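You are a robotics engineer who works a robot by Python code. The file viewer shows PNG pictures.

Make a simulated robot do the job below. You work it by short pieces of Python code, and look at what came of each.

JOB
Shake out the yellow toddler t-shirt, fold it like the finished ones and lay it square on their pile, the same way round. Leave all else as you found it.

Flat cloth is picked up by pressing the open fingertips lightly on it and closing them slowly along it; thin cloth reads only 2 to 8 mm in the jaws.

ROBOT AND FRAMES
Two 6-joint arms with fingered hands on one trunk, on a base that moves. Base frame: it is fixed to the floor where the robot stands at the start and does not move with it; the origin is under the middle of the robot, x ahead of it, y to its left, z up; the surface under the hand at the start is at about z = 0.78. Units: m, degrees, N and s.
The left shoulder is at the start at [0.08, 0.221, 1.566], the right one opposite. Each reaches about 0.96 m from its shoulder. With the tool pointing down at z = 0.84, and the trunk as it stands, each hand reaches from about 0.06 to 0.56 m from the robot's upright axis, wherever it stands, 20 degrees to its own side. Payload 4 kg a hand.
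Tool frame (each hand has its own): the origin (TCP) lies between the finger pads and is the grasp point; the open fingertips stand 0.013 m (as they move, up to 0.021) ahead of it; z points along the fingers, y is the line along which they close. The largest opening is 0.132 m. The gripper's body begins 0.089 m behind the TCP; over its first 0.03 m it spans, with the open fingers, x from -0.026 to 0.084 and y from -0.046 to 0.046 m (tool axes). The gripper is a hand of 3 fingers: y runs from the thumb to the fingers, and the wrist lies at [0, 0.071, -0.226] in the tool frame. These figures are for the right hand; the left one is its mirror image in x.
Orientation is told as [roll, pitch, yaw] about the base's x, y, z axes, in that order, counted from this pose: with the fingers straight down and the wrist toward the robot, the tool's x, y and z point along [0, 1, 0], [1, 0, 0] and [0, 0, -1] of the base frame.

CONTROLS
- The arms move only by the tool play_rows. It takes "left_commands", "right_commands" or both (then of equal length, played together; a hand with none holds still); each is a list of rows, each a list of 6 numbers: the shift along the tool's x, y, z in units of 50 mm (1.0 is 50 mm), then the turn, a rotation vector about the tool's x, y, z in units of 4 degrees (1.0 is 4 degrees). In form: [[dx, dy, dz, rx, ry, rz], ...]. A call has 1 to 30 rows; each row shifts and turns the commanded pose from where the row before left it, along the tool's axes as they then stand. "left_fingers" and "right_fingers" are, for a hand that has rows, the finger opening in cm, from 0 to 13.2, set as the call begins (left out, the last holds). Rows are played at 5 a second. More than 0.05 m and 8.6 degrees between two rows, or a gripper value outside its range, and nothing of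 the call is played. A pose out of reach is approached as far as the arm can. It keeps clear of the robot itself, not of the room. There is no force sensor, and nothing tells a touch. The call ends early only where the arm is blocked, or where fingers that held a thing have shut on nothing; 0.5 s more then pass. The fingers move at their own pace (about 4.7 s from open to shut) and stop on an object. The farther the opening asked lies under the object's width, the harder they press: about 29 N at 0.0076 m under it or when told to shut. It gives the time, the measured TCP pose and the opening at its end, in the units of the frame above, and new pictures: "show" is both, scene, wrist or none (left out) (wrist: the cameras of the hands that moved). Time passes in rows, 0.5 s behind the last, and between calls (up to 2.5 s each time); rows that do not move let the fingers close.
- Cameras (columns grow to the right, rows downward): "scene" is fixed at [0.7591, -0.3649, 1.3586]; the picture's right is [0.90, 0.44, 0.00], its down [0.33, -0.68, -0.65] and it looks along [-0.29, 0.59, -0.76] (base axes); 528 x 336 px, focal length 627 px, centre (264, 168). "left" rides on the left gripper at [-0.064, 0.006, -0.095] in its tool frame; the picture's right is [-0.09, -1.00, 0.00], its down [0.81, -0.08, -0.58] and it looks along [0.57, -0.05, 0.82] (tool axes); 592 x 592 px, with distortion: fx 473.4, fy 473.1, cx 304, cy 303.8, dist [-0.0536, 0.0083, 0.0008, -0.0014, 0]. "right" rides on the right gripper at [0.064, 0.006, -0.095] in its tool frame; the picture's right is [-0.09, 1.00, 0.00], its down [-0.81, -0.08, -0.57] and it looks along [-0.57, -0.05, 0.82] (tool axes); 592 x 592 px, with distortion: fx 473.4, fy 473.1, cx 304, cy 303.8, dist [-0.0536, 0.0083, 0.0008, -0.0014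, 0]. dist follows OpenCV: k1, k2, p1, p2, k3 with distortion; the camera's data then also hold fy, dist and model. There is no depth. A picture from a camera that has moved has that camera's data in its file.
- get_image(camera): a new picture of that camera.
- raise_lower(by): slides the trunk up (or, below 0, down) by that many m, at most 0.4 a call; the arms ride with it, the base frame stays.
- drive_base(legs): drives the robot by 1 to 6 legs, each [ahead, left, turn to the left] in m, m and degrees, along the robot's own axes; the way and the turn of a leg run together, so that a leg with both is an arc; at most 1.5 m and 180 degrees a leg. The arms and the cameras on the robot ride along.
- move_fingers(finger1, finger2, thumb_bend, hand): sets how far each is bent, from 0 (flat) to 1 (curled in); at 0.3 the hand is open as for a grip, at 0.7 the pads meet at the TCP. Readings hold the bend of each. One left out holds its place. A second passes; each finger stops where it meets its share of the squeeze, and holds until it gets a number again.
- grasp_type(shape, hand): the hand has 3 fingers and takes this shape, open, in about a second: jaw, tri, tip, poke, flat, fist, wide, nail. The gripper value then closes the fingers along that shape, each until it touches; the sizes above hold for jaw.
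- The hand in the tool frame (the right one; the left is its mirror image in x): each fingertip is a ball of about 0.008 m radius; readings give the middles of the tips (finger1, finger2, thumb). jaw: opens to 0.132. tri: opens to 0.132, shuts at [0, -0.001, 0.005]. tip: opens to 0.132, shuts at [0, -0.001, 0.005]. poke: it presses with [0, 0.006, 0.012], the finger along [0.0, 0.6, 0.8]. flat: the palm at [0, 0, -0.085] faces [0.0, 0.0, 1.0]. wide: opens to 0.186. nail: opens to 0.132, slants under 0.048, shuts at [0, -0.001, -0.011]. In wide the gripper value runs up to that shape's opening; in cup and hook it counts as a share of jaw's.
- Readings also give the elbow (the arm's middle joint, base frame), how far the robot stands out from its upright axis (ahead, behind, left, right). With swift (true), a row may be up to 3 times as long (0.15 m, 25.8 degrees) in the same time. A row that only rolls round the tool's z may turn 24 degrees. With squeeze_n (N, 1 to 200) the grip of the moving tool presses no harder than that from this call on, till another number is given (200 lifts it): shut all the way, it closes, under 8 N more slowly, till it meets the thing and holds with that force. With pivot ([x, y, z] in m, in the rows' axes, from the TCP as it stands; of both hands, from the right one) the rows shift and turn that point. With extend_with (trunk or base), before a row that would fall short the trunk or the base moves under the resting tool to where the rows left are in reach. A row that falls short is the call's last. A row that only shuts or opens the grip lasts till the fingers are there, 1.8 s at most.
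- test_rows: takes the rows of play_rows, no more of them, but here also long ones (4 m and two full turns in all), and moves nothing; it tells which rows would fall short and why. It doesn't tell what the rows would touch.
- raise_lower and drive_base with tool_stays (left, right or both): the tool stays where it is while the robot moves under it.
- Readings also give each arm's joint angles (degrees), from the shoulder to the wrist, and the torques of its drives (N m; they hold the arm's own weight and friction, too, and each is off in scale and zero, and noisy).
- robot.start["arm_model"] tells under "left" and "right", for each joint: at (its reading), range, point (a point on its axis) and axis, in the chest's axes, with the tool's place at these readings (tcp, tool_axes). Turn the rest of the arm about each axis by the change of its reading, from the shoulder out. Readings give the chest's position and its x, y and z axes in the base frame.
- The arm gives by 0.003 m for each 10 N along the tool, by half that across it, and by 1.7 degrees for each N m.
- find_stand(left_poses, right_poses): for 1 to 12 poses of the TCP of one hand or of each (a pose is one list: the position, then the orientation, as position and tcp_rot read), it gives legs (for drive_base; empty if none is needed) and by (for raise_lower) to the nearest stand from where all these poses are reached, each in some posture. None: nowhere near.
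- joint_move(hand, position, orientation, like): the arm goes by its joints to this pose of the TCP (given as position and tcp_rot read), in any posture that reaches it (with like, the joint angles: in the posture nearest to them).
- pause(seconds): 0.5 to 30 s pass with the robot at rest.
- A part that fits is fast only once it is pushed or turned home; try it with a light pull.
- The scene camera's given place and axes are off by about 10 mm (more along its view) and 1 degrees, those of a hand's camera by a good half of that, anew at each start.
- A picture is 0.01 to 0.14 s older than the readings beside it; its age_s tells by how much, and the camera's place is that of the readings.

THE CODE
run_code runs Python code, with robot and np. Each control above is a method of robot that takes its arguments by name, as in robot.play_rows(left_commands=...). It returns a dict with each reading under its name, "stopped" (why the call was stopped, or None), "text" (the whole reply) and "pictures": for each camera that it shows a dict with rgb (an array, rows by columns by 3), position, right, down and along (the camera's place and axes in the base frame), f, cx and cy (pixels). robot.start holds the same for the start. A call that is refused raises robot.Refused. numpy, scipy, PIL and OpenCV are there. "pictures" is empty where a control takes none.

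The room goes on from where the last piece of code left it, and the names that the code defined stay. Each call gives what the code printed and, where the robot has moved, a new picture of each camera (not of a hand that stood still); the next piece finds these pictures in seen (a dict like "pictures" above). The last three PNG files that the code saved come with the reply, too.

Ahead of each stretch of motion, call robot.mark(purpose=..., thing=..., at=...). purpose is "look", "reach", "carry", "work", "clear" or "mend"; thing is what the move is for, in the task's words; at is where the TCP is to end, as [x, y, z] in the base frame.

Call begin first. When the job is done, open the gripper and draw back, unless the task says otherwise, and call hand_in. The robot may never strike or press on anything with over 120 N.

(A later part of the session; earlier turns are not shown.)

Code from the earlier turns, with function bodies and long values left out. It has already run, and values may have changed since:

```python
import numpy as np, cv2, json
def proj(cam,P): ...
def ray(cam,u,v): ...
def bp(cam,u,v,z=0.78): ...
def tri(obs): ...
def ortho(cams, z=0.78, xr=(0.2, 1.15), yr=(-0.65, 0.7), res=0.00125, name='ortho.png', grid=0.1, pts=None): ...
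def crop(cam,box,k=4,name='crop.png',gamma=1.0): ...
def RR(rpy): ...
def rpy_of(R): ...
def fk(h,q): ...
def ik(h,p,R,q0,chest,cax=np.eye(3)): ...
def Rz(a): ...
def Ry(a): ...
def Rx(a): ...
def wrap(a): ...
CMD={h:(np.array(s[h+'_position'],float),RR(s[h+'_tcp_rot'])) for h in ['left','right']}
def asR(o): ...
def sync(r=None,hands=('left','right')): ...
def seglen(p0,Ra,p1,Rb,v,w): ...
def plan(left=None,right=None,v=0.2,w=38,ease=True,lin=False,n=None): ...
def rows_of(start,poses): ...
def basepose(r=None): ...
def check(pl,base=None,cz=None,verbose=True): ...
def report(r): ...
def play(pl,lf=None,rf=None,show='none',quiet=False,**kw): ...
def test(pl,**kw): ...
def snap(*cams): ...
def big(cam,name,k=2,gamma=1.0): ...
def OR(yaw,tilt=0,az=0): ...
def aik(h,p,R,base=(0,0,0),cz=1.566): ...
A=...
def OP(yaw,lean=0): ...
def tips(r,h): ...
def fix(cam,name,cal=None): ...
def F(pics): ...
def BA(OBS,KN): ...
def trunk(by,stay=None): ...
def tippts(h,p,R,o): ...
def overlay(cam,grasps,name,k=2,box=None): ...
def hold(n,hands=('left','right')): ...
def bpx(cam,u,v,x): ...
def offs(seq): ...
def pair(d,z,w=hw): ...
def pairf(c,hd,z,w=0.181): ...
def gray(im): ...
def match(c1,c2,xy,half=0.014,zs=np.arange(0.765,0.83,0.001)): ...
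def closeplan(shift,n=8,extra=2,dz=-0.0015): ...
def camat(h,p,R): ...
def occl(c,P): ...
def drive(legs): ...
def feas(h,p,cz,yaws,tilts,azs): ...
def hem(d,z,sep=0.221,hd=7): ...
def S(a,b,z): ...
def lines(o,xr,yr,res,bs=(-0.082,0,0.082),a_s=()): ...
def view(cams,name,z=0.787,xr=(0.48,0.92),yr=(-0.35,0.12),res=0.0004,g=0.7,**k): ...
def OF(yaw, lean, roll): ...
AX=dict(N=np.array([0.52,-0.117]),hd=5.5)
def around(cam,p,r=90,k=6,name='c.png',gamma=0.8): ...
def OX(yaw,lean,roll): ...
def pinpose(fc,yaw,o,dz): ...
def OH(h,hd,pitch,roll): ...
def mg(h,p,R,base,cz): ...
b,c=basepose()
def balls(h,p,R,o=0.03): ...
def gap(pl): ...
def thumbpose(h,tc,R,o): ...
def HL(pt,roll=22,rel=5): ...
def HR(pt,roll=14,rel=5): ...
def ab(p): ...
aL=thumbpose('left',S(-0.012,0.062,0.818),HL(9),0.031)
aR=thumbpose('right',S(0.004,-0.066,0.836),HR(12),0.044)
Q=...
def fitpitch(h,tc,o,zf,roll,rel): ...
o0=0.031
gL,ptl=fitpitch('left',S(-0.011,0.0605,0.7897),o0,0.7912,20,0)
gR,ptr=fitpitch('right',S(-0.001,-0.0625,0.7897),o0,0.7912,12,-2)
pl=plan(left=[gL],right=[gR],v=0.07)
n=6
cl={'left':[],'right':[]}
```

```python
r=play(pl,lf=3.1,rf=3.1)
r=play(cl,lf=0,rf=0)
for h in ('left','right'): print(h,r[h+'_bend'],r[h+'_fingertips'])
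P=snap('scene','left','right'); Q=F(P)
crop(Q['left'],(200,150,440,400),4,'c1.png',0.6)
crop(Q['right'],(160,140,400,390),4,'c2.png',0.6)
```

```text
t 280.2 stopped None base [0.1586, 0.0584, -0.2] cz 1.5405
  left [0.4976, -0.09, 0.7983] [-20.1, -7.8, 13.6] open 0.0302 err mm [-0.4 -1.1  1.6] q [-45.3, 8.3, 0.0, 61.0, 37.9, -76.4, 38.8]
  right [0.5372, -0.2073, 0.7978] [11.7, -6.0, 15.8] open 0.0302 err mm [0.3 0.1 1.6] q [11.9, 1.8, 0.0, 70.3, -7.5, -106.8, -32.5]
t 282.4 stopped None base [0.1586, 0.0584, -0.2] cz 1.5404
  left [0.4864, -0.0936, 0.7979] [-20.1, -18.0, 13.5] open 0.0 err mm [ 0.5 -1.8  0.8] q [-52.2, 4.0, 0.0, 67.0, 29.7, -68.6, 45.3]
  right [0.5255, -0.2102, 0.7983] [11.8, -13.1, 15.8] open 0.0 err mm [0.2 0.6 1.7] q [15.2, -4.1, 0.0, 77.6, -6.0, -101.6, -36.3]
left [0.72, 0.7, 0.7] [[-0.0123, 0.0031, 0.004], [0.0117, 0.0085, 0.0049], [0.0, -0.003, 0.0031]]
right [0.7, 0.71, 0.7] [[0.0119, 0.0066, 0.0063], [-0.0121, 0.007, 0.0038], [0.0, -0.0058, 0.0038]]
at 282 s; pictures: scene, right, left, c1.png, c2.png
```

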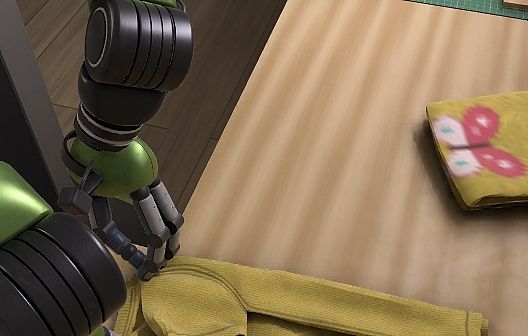

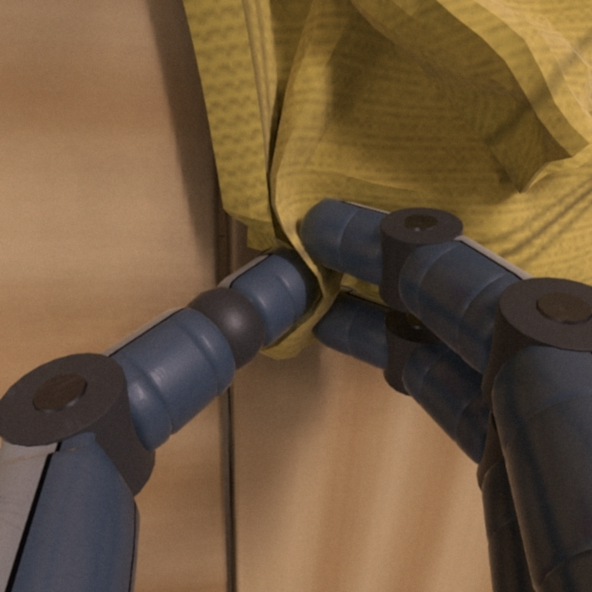

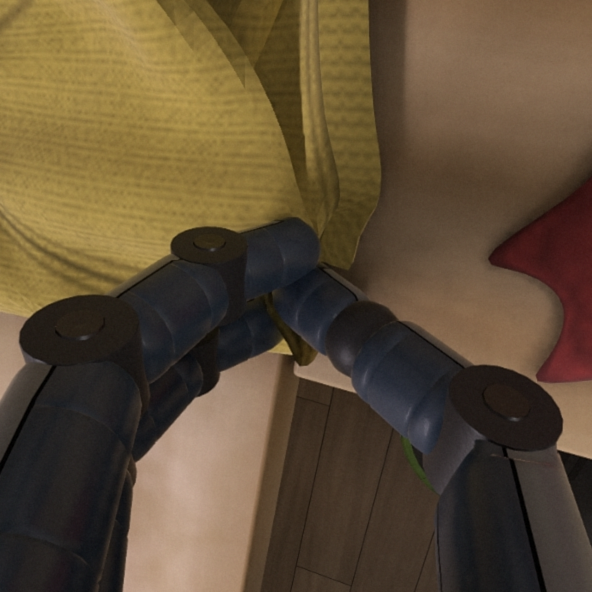

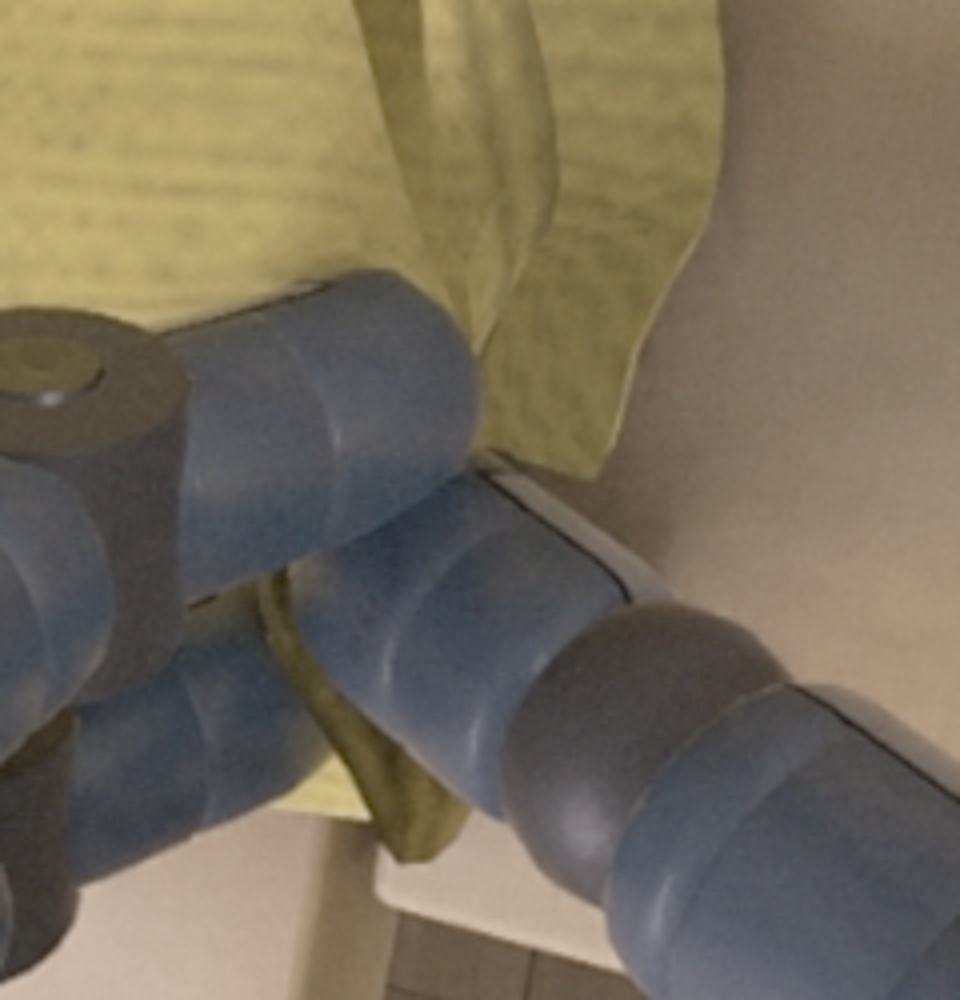

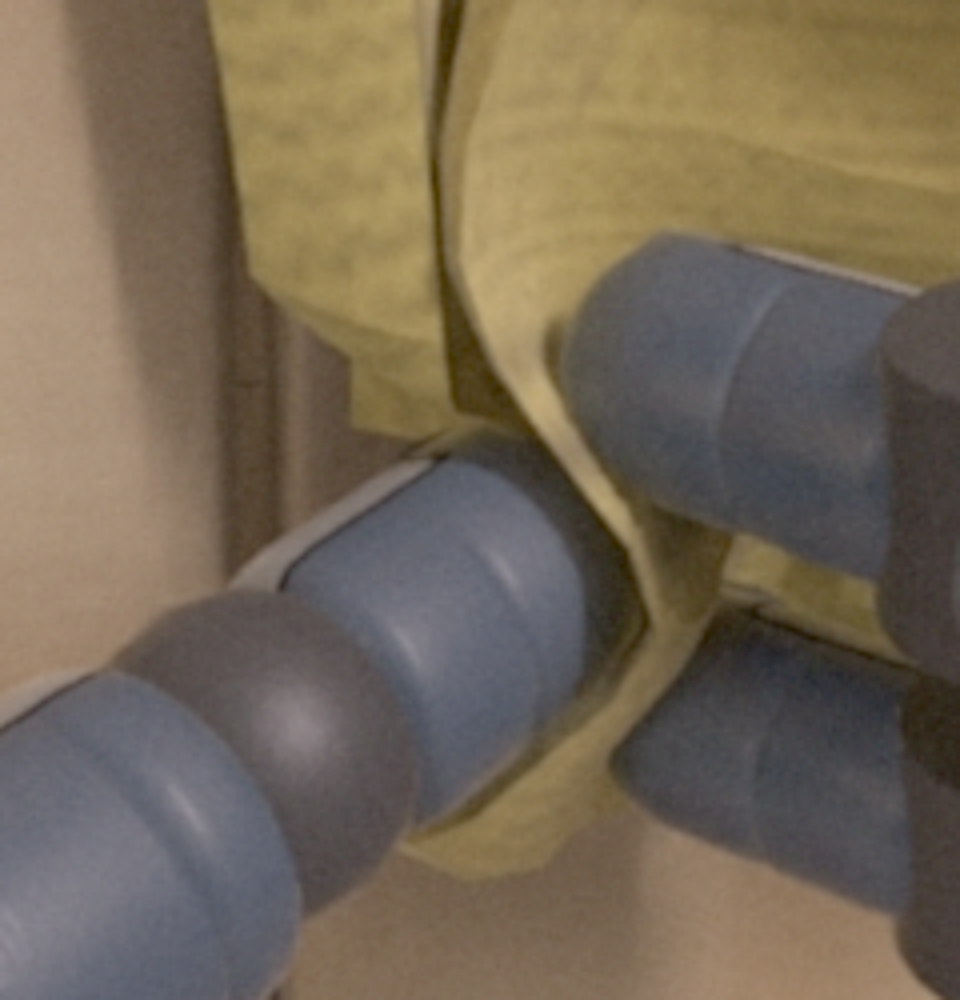

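```python
print('hem L',ab(bp(Q['scene'],484,314,0.788)))
print(ab(CMD['left'][0]),ab(CMD['right'][0]))
aF=0.169
def arcpt(h,th,k=1.0,zc=0.797):
    Rr={'left':0.167,'right':0.158}[h]*k; s=1 if h=='left' else -1
    return S(aF-Rr*np.cos(np.radians(th)),s*0.0625-0.001,zc+Rr*np.sin(np.radians(th)))
for cz in (1.54,1.46,1.42,1.40):
    o=[]
    for th,k in ((45,.97),(90,.94),(120,.94),(140,.94),(160,.93),(175,.92)):
        o.append([next((pt for pt in range(0,61,2) if mg(h,arcpt(h,th,k),f(pt,ro,rel),b,cz)>3),None) for h,f,ro,rel in (('left',HL,21,8),('right',HR,13,5))])
    print(cz,o)
pl=plan(left=[(arcpt('left',20,0.99),HL(20,20,0)),(arcpt('left',48,0.97),HL(24,21,2))],right=[(arcpt('right',20,0.99),HR(20,12,-2)),(arcpt('right',48,0.97),HR(28,13,0))],v=0.12)
print(gap(pl))
if check(pl)>2:
    robot.mark(purpose='work',thing='yellow t-shirt, fold the top half onto the hem',at=list(arcpt('left',175,0.92)))
    r=play(pl)
    P=snap('scene','left','right'); Q=F(P)
```

```text
hem L [0.3463 0.0784]
[0.0004 0.0619] [ 0.0109 -0.0631]
1.54 [[0, 24], [0, 30], [0, 20], [6, 12], [26, 26], [None, 40]]
1.46 [[0, 36], [4, 42], [0, 36], [0, 26], [6, 12], [16, 20]]
1.42 [[0, 42], [18, 48], [10, 42], [0, 34], [0, 6], [8, 12]]
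1.4 [[0, 46], [26, 50], [16, 46], [0, 38], [0, 26], [4, 10]]
[0.011 0.011 0.01  0.011 0.011 0.012 0.012]
left 7 rows; min margin 29.1 at 6 [-47.   1.   0.  91.  23. -86.  51.] end [-47.   1.   0.  91.  23. -86.  51.]
right 7 rows; min margin 6.5 at 6 [  16.   -8.    0.  101.    2. -109.  -37.] end [  16.   -8.    0.  101.    2. -109.  -37.]
t 284.5 stopped None base [0.1587, 0.0584, -0.2] cz 1.5403
  left [0.5447, -0.0791, 0.9166] [-20.8, -24.1, 15.4] open 0.0 err mm [ 0.1 -1.  -0.8] q [-47.4, 1.0, 0.0, 90.7, 22.8, -85.3, 51.0]
  right [0.5795, -0.1974, 0.911] [13.1, -27.7, 13.7] open 0.0 err mm [0.1 0.8 0.1] q [16.5, -8.3, 0.0, 100.5, 2.3, -108.3, -37.2]
at 284 s; pictures: scene, right, left
```

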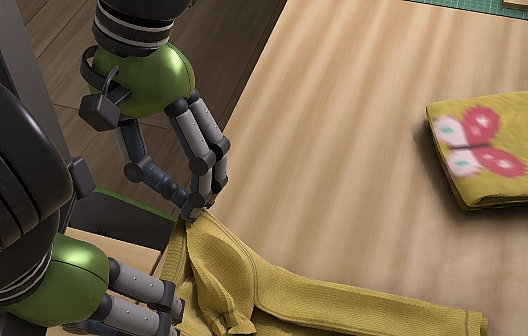

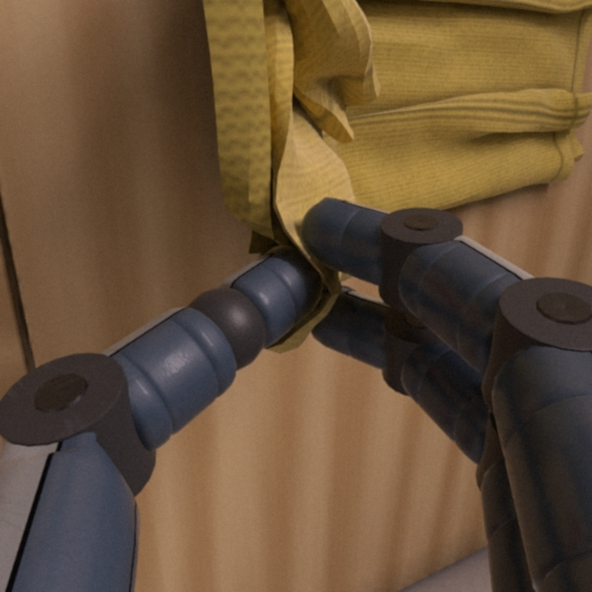

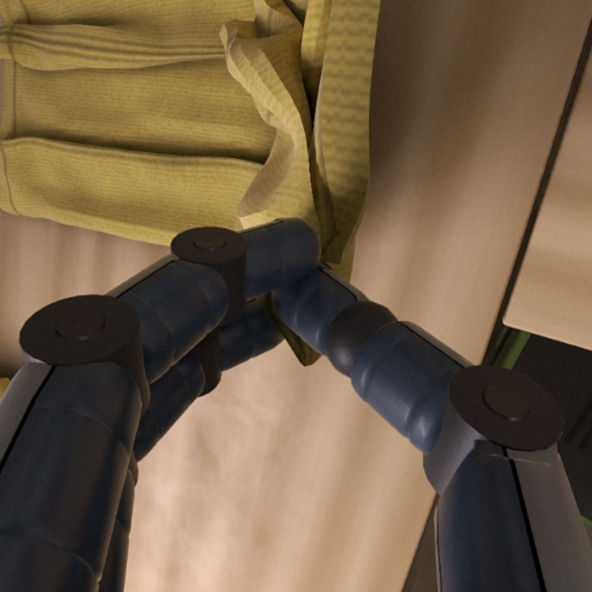

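```python
L=[(arcpt('left',70,0.96),HL(26,21,3)),(arcpt('left',92,0.95),HL(26,21,4)),(arcpt('left',118,0.94),HL(24,21,6)),(arcpt('left',140,0.93),HL(22,21,8))]
Rr=[(arcpt('right',70,0.96),HR(33,13,1)),(arcpt('right',92,0.95),HR(34,13,2)),(arcpt('right',118,0.94),HR(33,13,4)),(arcpt('right',140,0.93),HR(32,13,5))]
pl=plan(left=L,right=Rr,v=0.13)
print(gap(pl))
if check(pl)>2:
    r=play(pl)
    P=snap('scene','left','right'); Q=F(P)
    view([Q['left']],'vl.png',0.79,(0.6,0.92),(-0.2,0.1),0.0003)
    view([Q['right']],'vr.png',0.79,(0.6,0.95),(-0.3,0.0),0.0003)
```

```text
[0.012 0.012 0.012 0.012 0.011 0.011 0.01  0.01  0.01  0.009 0.009]
left 11 rows; min margin 22.6 at 4 [-36.   9.   0.  87.  22. -92.  44.] end [-26.  28.   0.  51.  26. -81.  32.]
right 11 rows; min margin 6.1 at 1 [  15.   -6.    0.  102.    5. -109.  -35.] end [  5.  21.   0.  61.   8. -93. -22.]
t 289.9 stopped None base [0.1586, 0.0584, -0.2] cz 1.5403
  left [0.7651, -0.0256, 0.8959] [-20.9, -22.2, 21.7] open 0.0 err mm [-0.6 -0.6 -0.9] q [-25.9, 27.5, 0.0, 50.8, 25.5, -80.3, 31.8]
  right [0.7884, -0.1473, 0.8905] [12.7, -31.9, 8.9] open 0.0 err mm [-0.2  0.7 -1. ] q [4.7, 20.6, 0.0, 61.2, 7.4, -92.5, -21.6]
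at 290 s; pictures: scene, right, left, vl.png, vr.png
```

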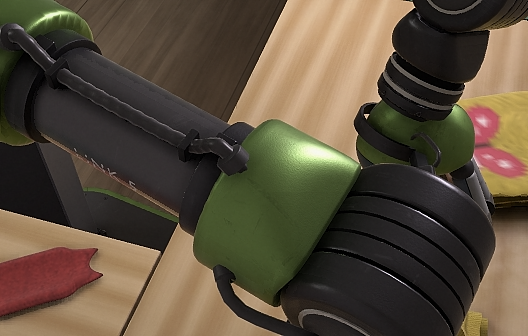

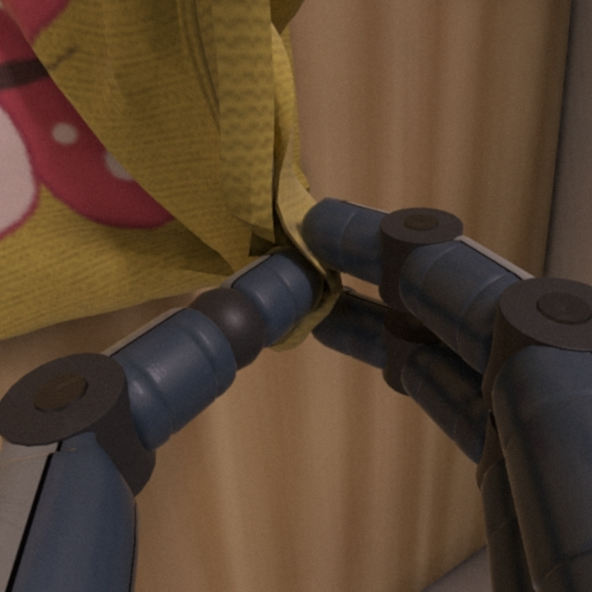

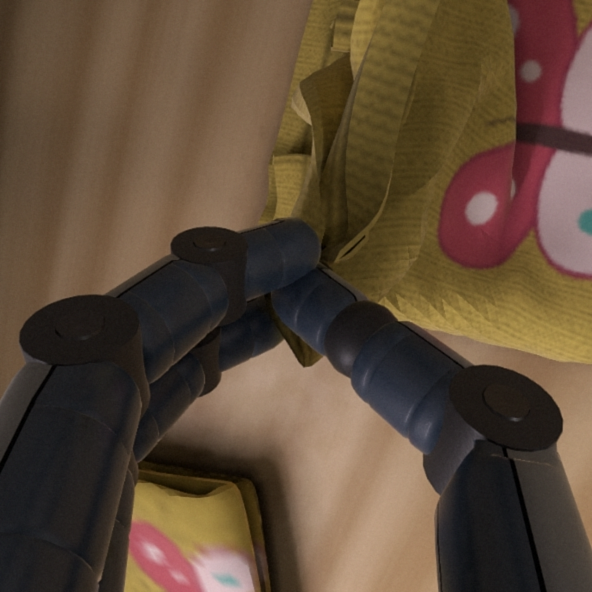

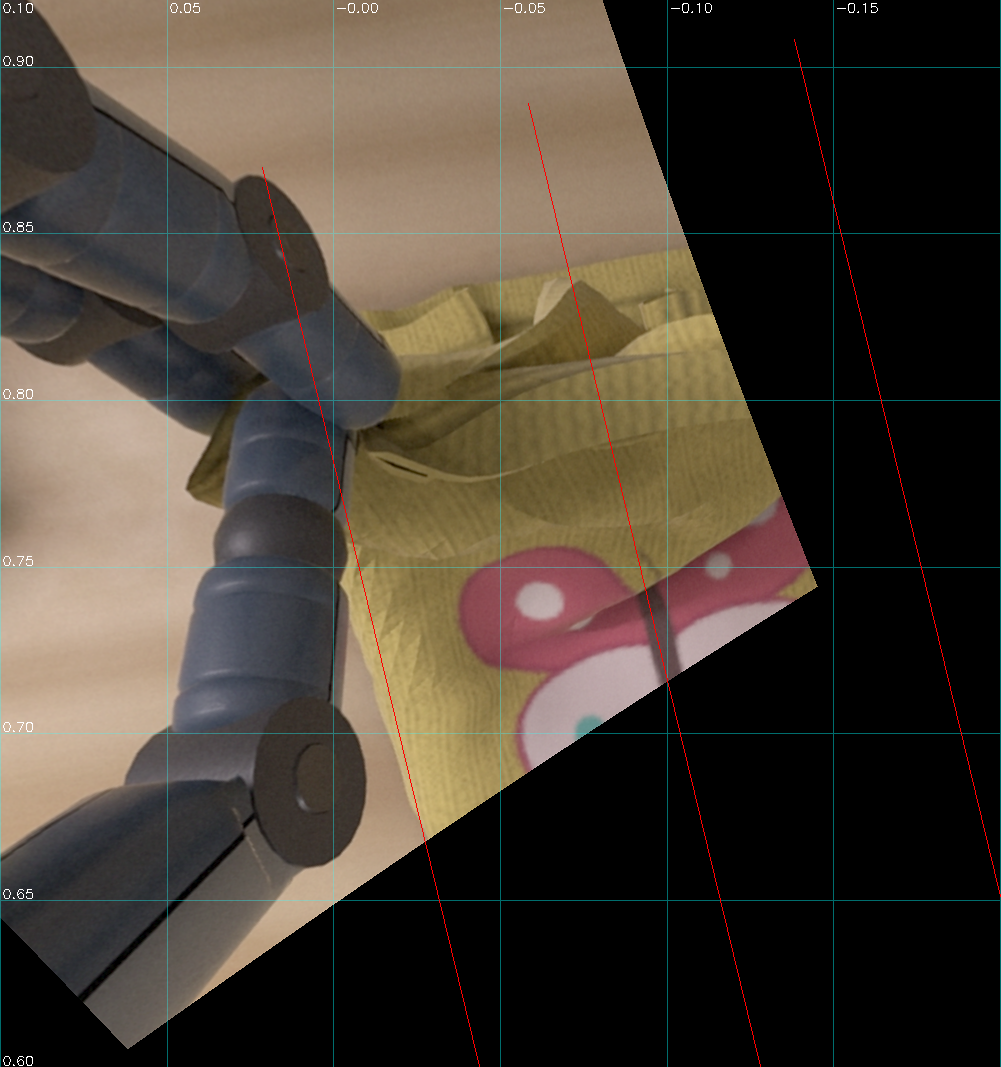

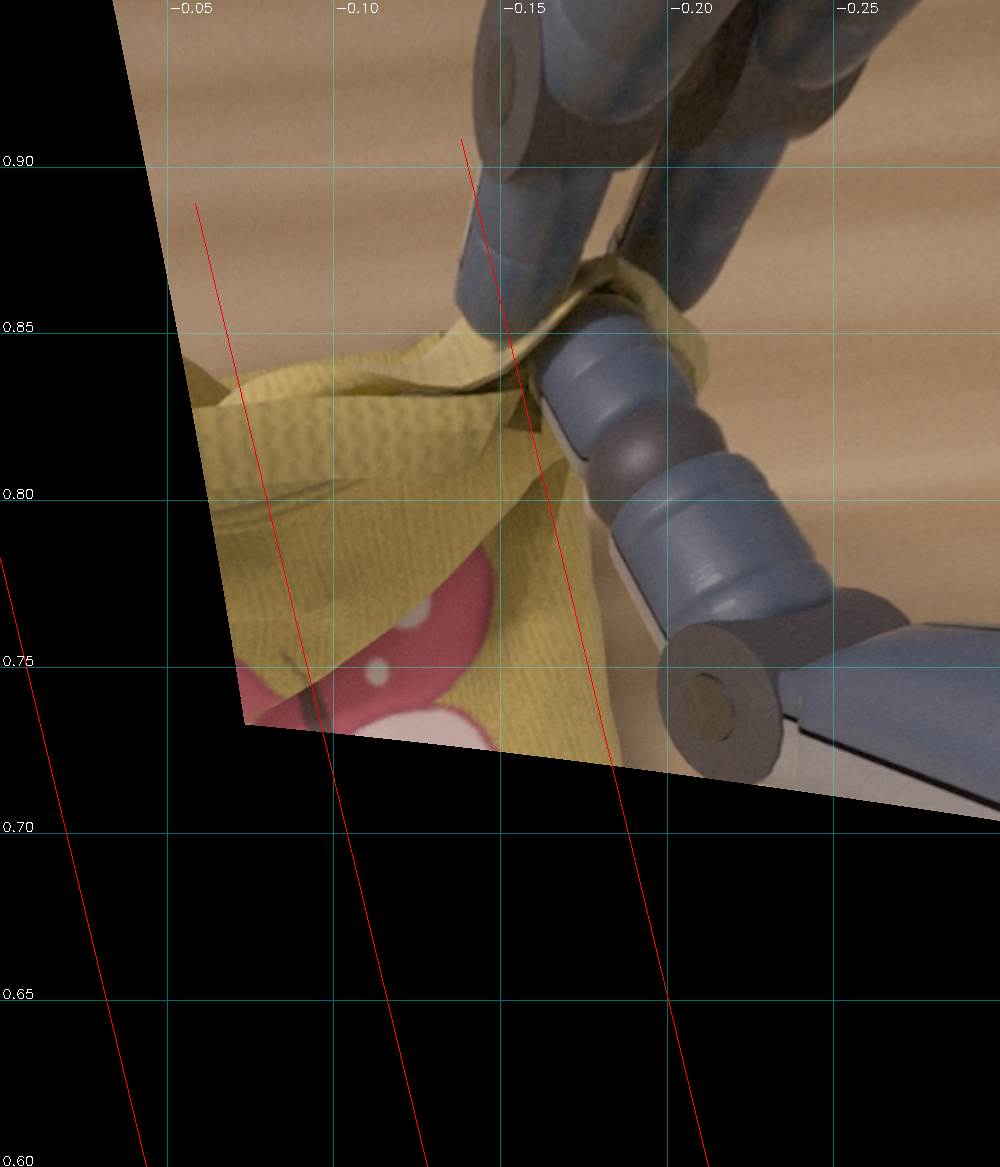

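```python
FA=F(A)
o=ortho([FA['left']],z=0.815,xr=(0.66,0.95),yr=(0.08,0.38),res=0.0003,grid=0.05,name='pile.png')
p,e=tri([(Q['left'],531,71),(Q['right'],65,133)]); print('small dot R',p.round(3),ab(p),e)
p,e=tri([(Q['left'],514,17),(Q['right'],117,167)]); print('big dot R',p.round(3),ab(p),e)
for z in (0.80,0.81,0.82,0.83): print(z,'teal dot L',ab(bp(Q['left'],590,222,z)),'big dot L',ab(bp(Q['left'],481,209,z)))
print('hem',ab(bp(Q['left'],310,5,0.784)),ab(bp(Q['left'],272,155,0.79)),ab(bp(Q['left'],262,215,0.79)))
```

```text
small dot R [ 0.749 -0.113  0.799] [ 0.2511 -0.0205] [array([2. , 1.6]), array([3. , 0.6])]
big dot R [ 0.763 -0.124  0.81 ] [ 0.2623 -0.0339] [array([1.6, 1.4]), array([2.2, 0.5])]
0.8 teal dot L [0.215  0.0265] big dot L [0.2541 0.0318]
0.81 teal dot L [0.217  0.0266] big dot L [0.2541 0.0316]
0.82 teal dot L [0.219  0.0266] big dot L [0.2542 0.0314]
0.83 teal dot L [0.221  0.0267] big dot L [0.2542 0.0313]
hem [ 0.3502 -0.0363] [0.3511 0.0309] [0.3501 0.0593]
at 290 s; pictures: pile.png
```

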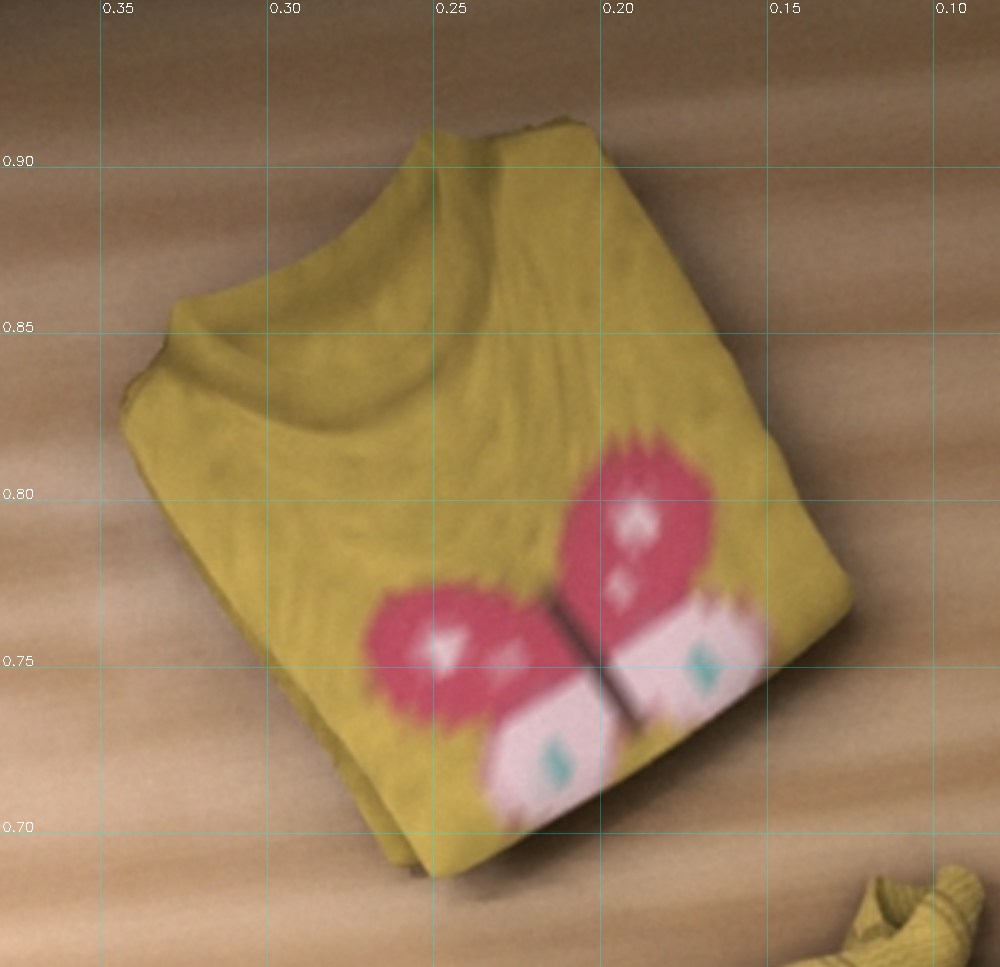

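```python
def both(a,z,ptl,ptr,rel=4,da=0.0,dz=0.008):
    return (S(a,0.0615,z),HL(ptl,21,rel)),(S(a-da,-0.0635,z-dz),HR(ptr,13,rel-2))
W=[both(0.22,0.924,25,33,6,0.003),both(0.16,0.934,26,34,4,0),both(0.128,0.924,26,34,3,-0.003)]
p1=plan(left=[w[0] for w in W],right=[w[1] for w in W],v=0.14)
save=dict(CMD); CMD['left']=p1['left'][-1]; CMD['right']=p1['right'][-1]
W=[both(0.162,0.939,26,34,4,0),both(0.228,0.918,25,32,6,0.003),both(0.275,0.886,23,28,7,0.006,0.006),both(0.305,0.862,24,26,8,0.008,0.004)]
p2=plan(left=[w[0] for w in W],right=[w[1] for w in W],v=0.12)
CMD.update(save)
pl={h:p1[h]+p2[h] for h in p1}
print(gap(pl))
if check(pl)>2:
    robot.mark(purpose='mend',thing='yellow t-shirt, move the half fold to its place',at=list(W[-1][0][0]))
    r=play(pl)
    P=snap('scene','left','right'); Q=F(P)
    view([Q['left']],'vl.png',0.80,(0.6,0.92),(-0.2,0.1),0.0003)
    view([Q['right']],'vr.png',0.80,(0.6,0.95),(-0.3,0.0),0.0003)
```

```text
[0.009 0.009 0.009 0.01  0.011 0.012 0.012 0.012 0.011 0.01  0.009 0.008
 0.008 0.007 0.006 0.004 0.003]
left 17 rows; min margin 25.2 at 8 [-37.   9.   0.  86.  22. -90.  44.] end [-25.  35.   0.  33.  26. -70.  26.]
right 17 rows; min margin 10.3 at 8 [  11.    1.    0.   94.    7. -105.  -30.] end [  4.  32.   0.  37.   7. -86. -20.]
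t 294.8 stopped None base [0.1586, 0.0584, -0.2] cz 1.5427
  left [0.7829, -0.0215, 0.8624] [-20.9, -23.9, 21.6] open 0.0 err mm [ 0.7 -0.5  0.4] q [-25.3, 34.8, 0.0, 31.8, 25.6, -68.7, 25.8]
  right [0.8049, -0.1438, 0.8571] [12.9, -26.1, 7.8] open 0.0 err mm [ 1.3  0.6 -0.9] q [3.6, 32.3, 0.0, 36.6, 6.8, -85.0, -20.1]
at 295 s; pictures: scene, right, left, vl.png, vr.png
```

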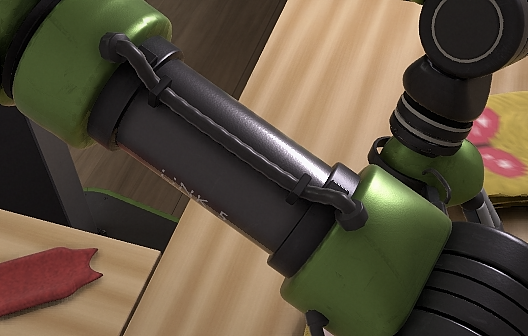

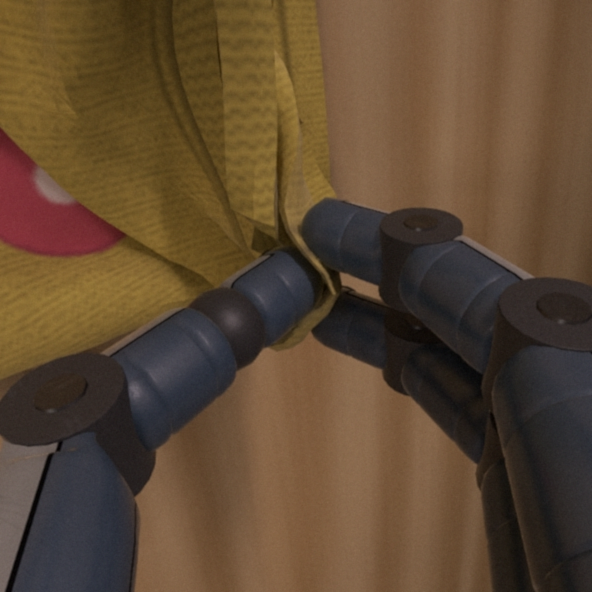

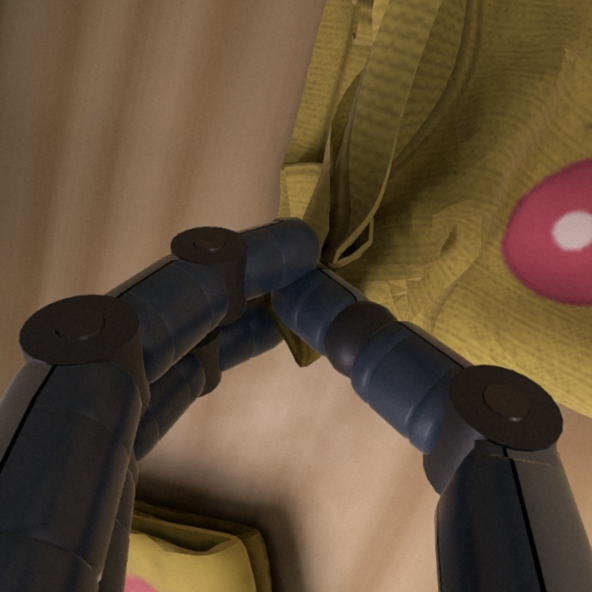

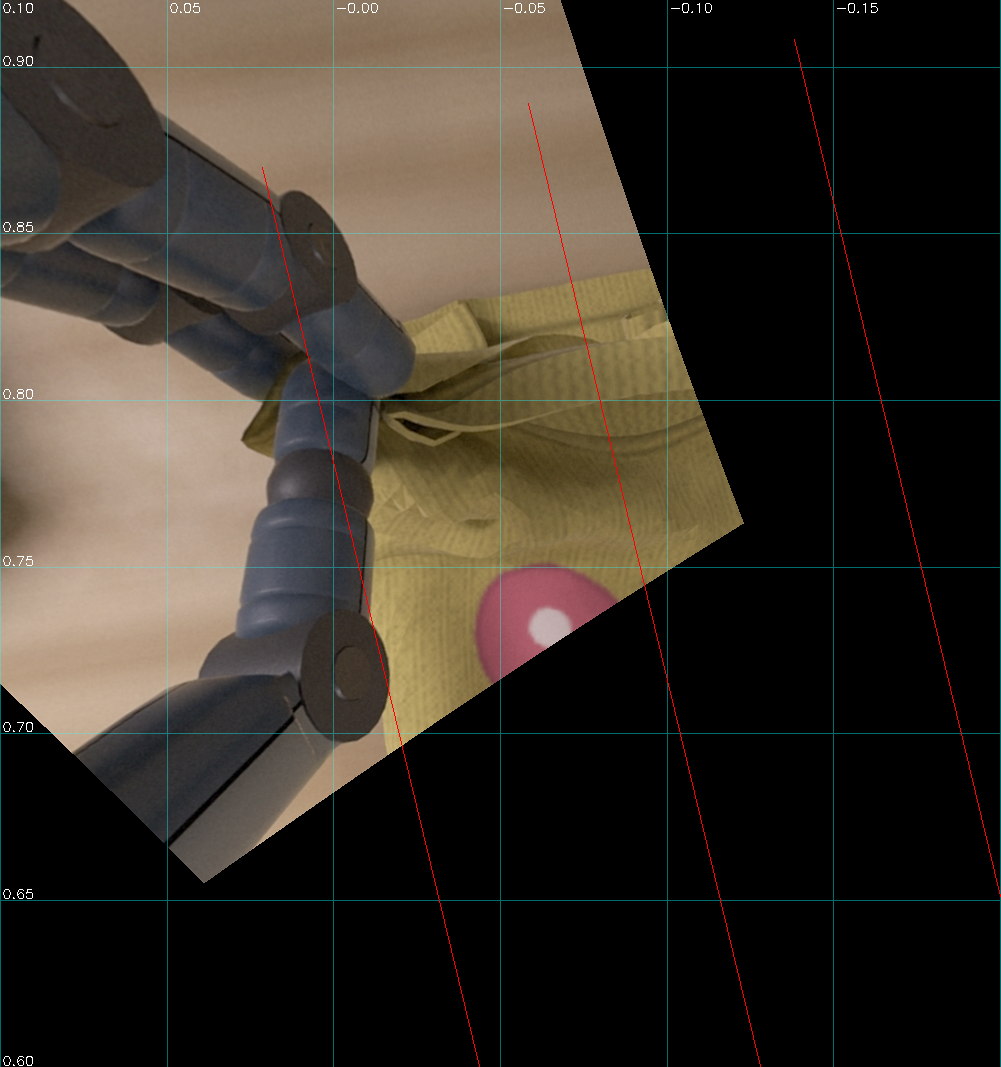

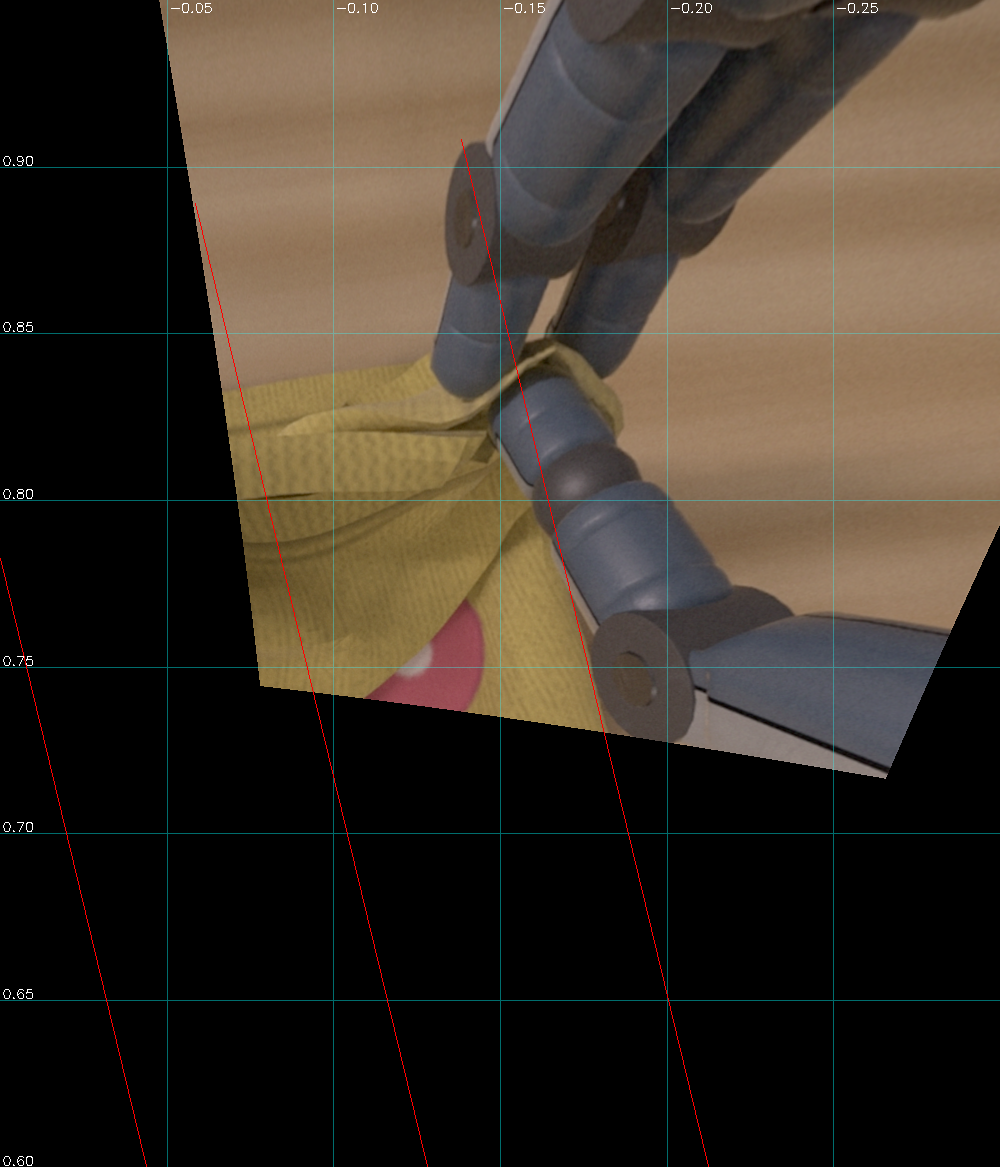

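```python
for cz in (1.43,1.41,1.39):
    print(cz,[round(mg(h,*CMD[h],b,cz),1) for h in CMD],
      [[next((pt for pt in range(0,61,2) if mg(h,S(a,s*0.0625,z),f(pt,ro,rel),b,cz)>3),None) for h,s,f,ro,rel in (('left',1,HL,23,8),('right',-1,HR,15,6))] for a,z in ((0.33,0.835),(0.346,0.812),(0.39,0.812),(0.39,0.85))])
```

```text
1.43 [22.9, 5.7] [[6, 14], [14, 22], [28, 34], [20, 28]]
1.41 [19.8, 2.3] [[2, 12], [10, 18], [24, 30], [16, 24]]
1.39 [16.8, -0.9] [[0, 10], [8, 16], [18, 28], [12, 22]]
at 295 s; pictures: none, as the robot has not moved
```

```python
robot.mark(purpose='work',thing='yellow t-shirt, lay the shoulders on the hem',at=list(S(0.346,0.0615,0.814)))
r=trunk(-0.12,'both')
b,c=basepose()
L=[(S(0.332,0.0615,0.838),HL(17,23,7)),(S(0.347,0.0615,0.816),HL(15,23,7))]
Rr=[(S(0.328,-0.0635,0.837),HR(22,15,5)),(S(0.345,-0.0635,0.816),HR(22,15,5))]
pl=plan(left=L,right=Rr,v=0.07)
print(gap(pl))
if check(pl)>2:
    r=play(pl)
    P=snap('scene','left','right'); Q=F(P)
    view([Q['left']],'vl.png',0.795,(0.72,0.92),(-0.14,0.06),0.0002)
    view([Q['right']],'vr.png',0.795,(0.74,0.94),(-0.23,-0.03),0.0002)
```

```text
t 297.1 stopped None base [0.1586, 0.0584, -0.2] cz 1.4243
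  left [0.7821, -0.0211, 0.8629] [-20.8, -23.9, 21.6] open 0.0 err mm [-0.1 -0.1  0.9] q [-25.3, 26.2, 0.0, 67.1, 23.8, -93.1, 37.0]
  right [0.804, -0.1436, 0.8578] [12.9, -25.9, 7.8] open 0.0 err mm [ 0.4  0.8 -0.2] q [3.6, 25.2, 0.0, 69.0, 7.2, -110.3, -17.1]
[0.005 0.009 0.014 0.015 0.016 0.016]
left 6 rows; min margin 22.3 at 0 [-24.  28.   0.  64.  25. -93.  35.] end [-19.  44.   0.  27.  31. -82.  22.]
right 6 rows; min margin 5.4 at 0 [   4.   27.    0.   65.    7. -110.  -17.] end [  3.  44.   0.  29.   8. -94. -20.]
t 299.7 stopped None base [0.1586, 0.0584, -0.2] cz 1.4243
  left [0.8237, -0.0112, 0.8161] [-22.8, -15.1, 20.7] open 0.0 err mm [ 0.6 -0.   0.1] q [-19.7, 43.0, 0.0, 29.6, 30.8, -82.8, 22.8]
  right [0.8511, -0.1323, 0.8151] [14.8, -22.0, 8.6] open 0.0 err mm [ 0.8  0.9 -0.9] q [2.6, 43.1, 0.0, 31.1, 7.4, -94.6, -19.8]
at 300 s; pictures: scene, right, left, vl.png, vr.png
```

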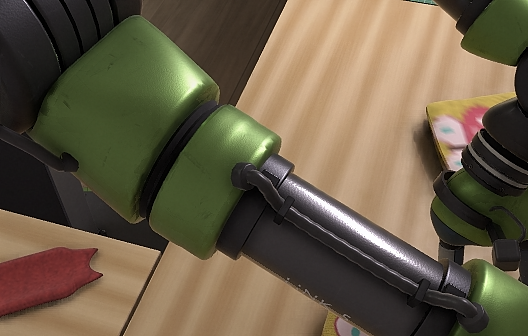

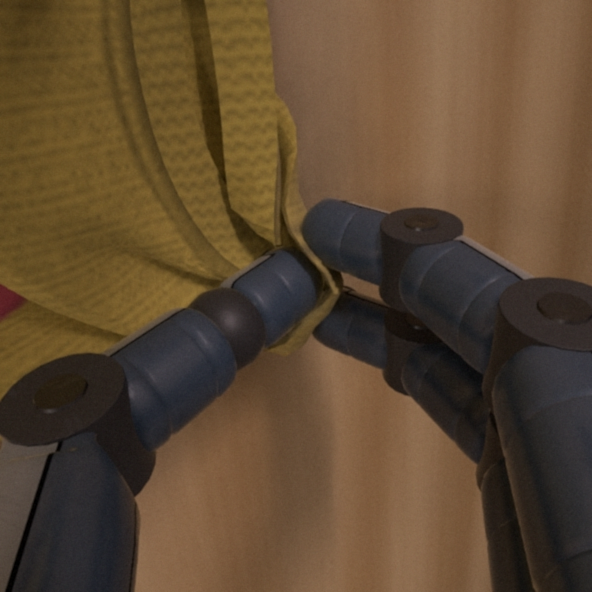

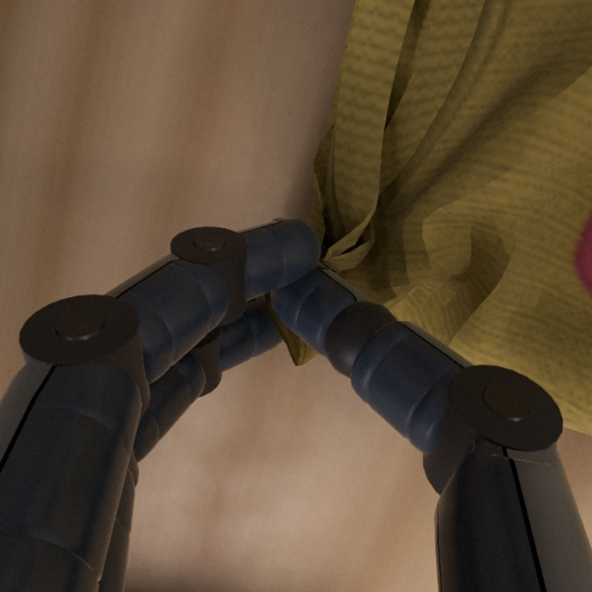

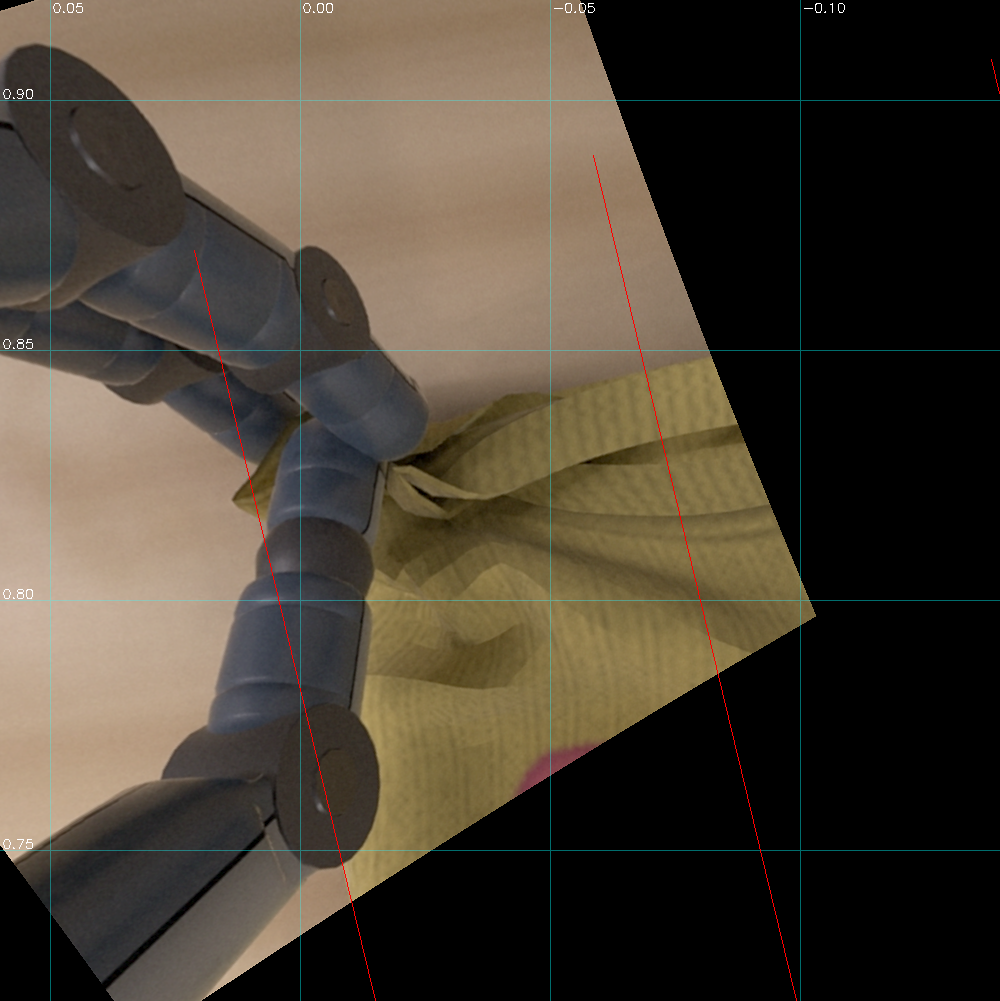

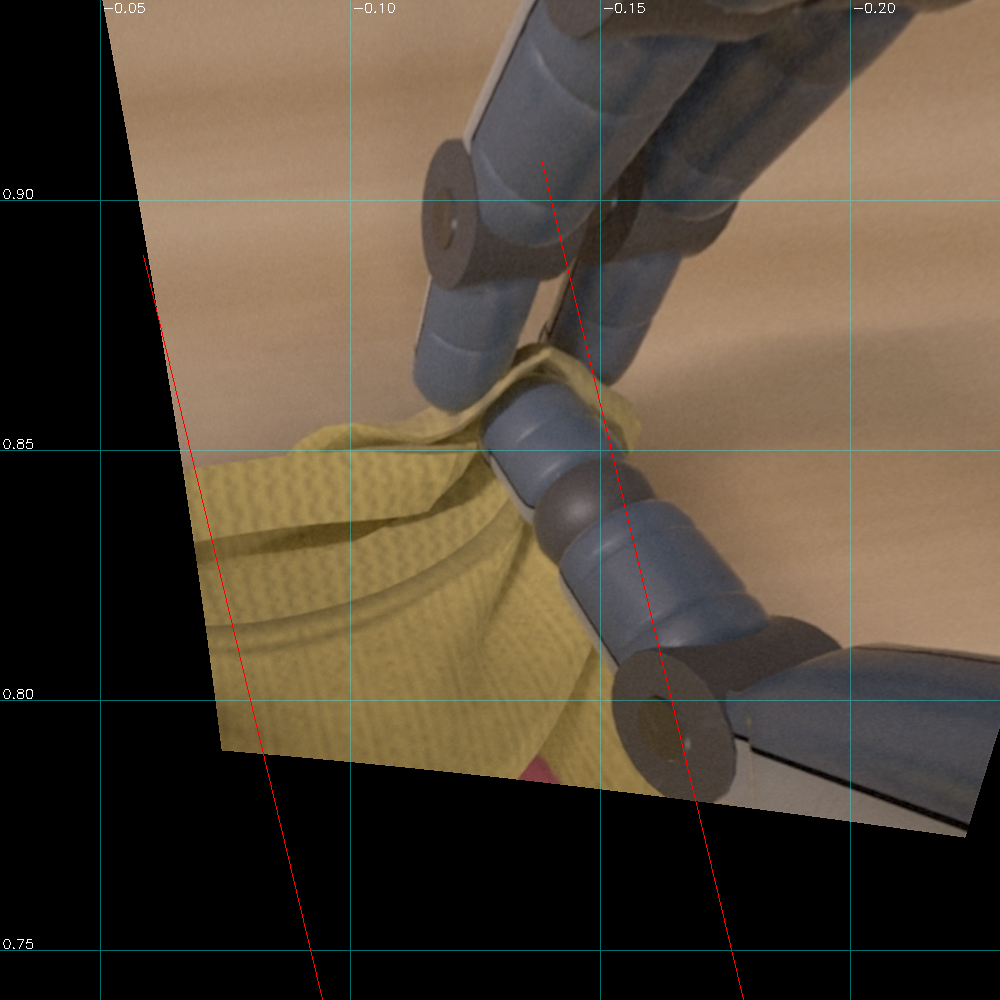

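```python
tl=tips(r,'left')[2]; tr=tips(r,'right')[2]; print(tl,ab(tl),tr,ab(tr))
def tp(h,a,bb,z,pt,o): return thumbpose(h,S(a,bb,z),HL(pt,23,7) if h=='left' else HR(pt,15,5),o)
L=[tp('left',0.345,0.061,0.8075,20,0.022),tp('left',0.372,0.064,0.806,29,0.024),tp('left',0.378,0.066,0.835,30,0.024)]
Rr=[tp('right',0.343,-0.0615,0.8075,27,0.022),tp('right',0.370,-0.065,0.806,35,0.024),tp('right',0.376,-0.067,0.835,35,0.024)]
pl=plan(left=L,right=Rr,v=[0.03,0.045,0.08],w=15)
print(gap(pl))
print([round(min(min(c_[2]-r_ for c_,r_ in balls(h,*x,0.024)) for x in pl[h]),3) for h in pl])
if check(pl)>2:
    robot.mark(purpose='clear',thing='yellow t-shirt, shoulders',at=list(L[-1][0]))
    r=play(pl,lf=2.4,rf=2.4)
    P=snap('scene','left','right'); Q=F(P)
```

```text
[ 0.8221116  -0.01308441  0.81255938] [0.3456 0.0599] [ 0.84780687 -0.13209493  0.81053675] [ 0.3428 -0.0618]
[0.016 0.017 0.017 0.018 0.019 0.02  0.021 0.022 0.023]
[np.float64(0.806), np.float64(0.803)]
left 9 rows; min margin 26.8 at 0 [-20.  43.   0.  29.  31. -82.  22.] end [-20.  37.   0.  45.  21. -81.  24.]
right 9 rows; min margin 20.9 at 0 [  3.  43.   0.  31.   8. -94. -20.] end [  3.  40.   0.  42.  10. -90. -22.]
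t 302.3 stopped None base [0.1586, 0.0584, -0.2] cz 1.4243
  left [0.8664, 0.0078, 0.8488] [-22.9, -29.9, 20.6] open 0.0255 err mm [-0.5  0.2  0.1] q [-20.1, 36.7, 0.0, 46.3, 21.4, -81.0, 24.4]
  right [0.8958, -0.127, 0.849] [14.6, -34.7, 8.9] open 0.0241 err mm [-0.4  1.2 -1.2] q [2.8, 38.7, 0.0, 43.5, 9.6, -90.4, -21.3]
at 302 s; pictures: scene, right, left
```

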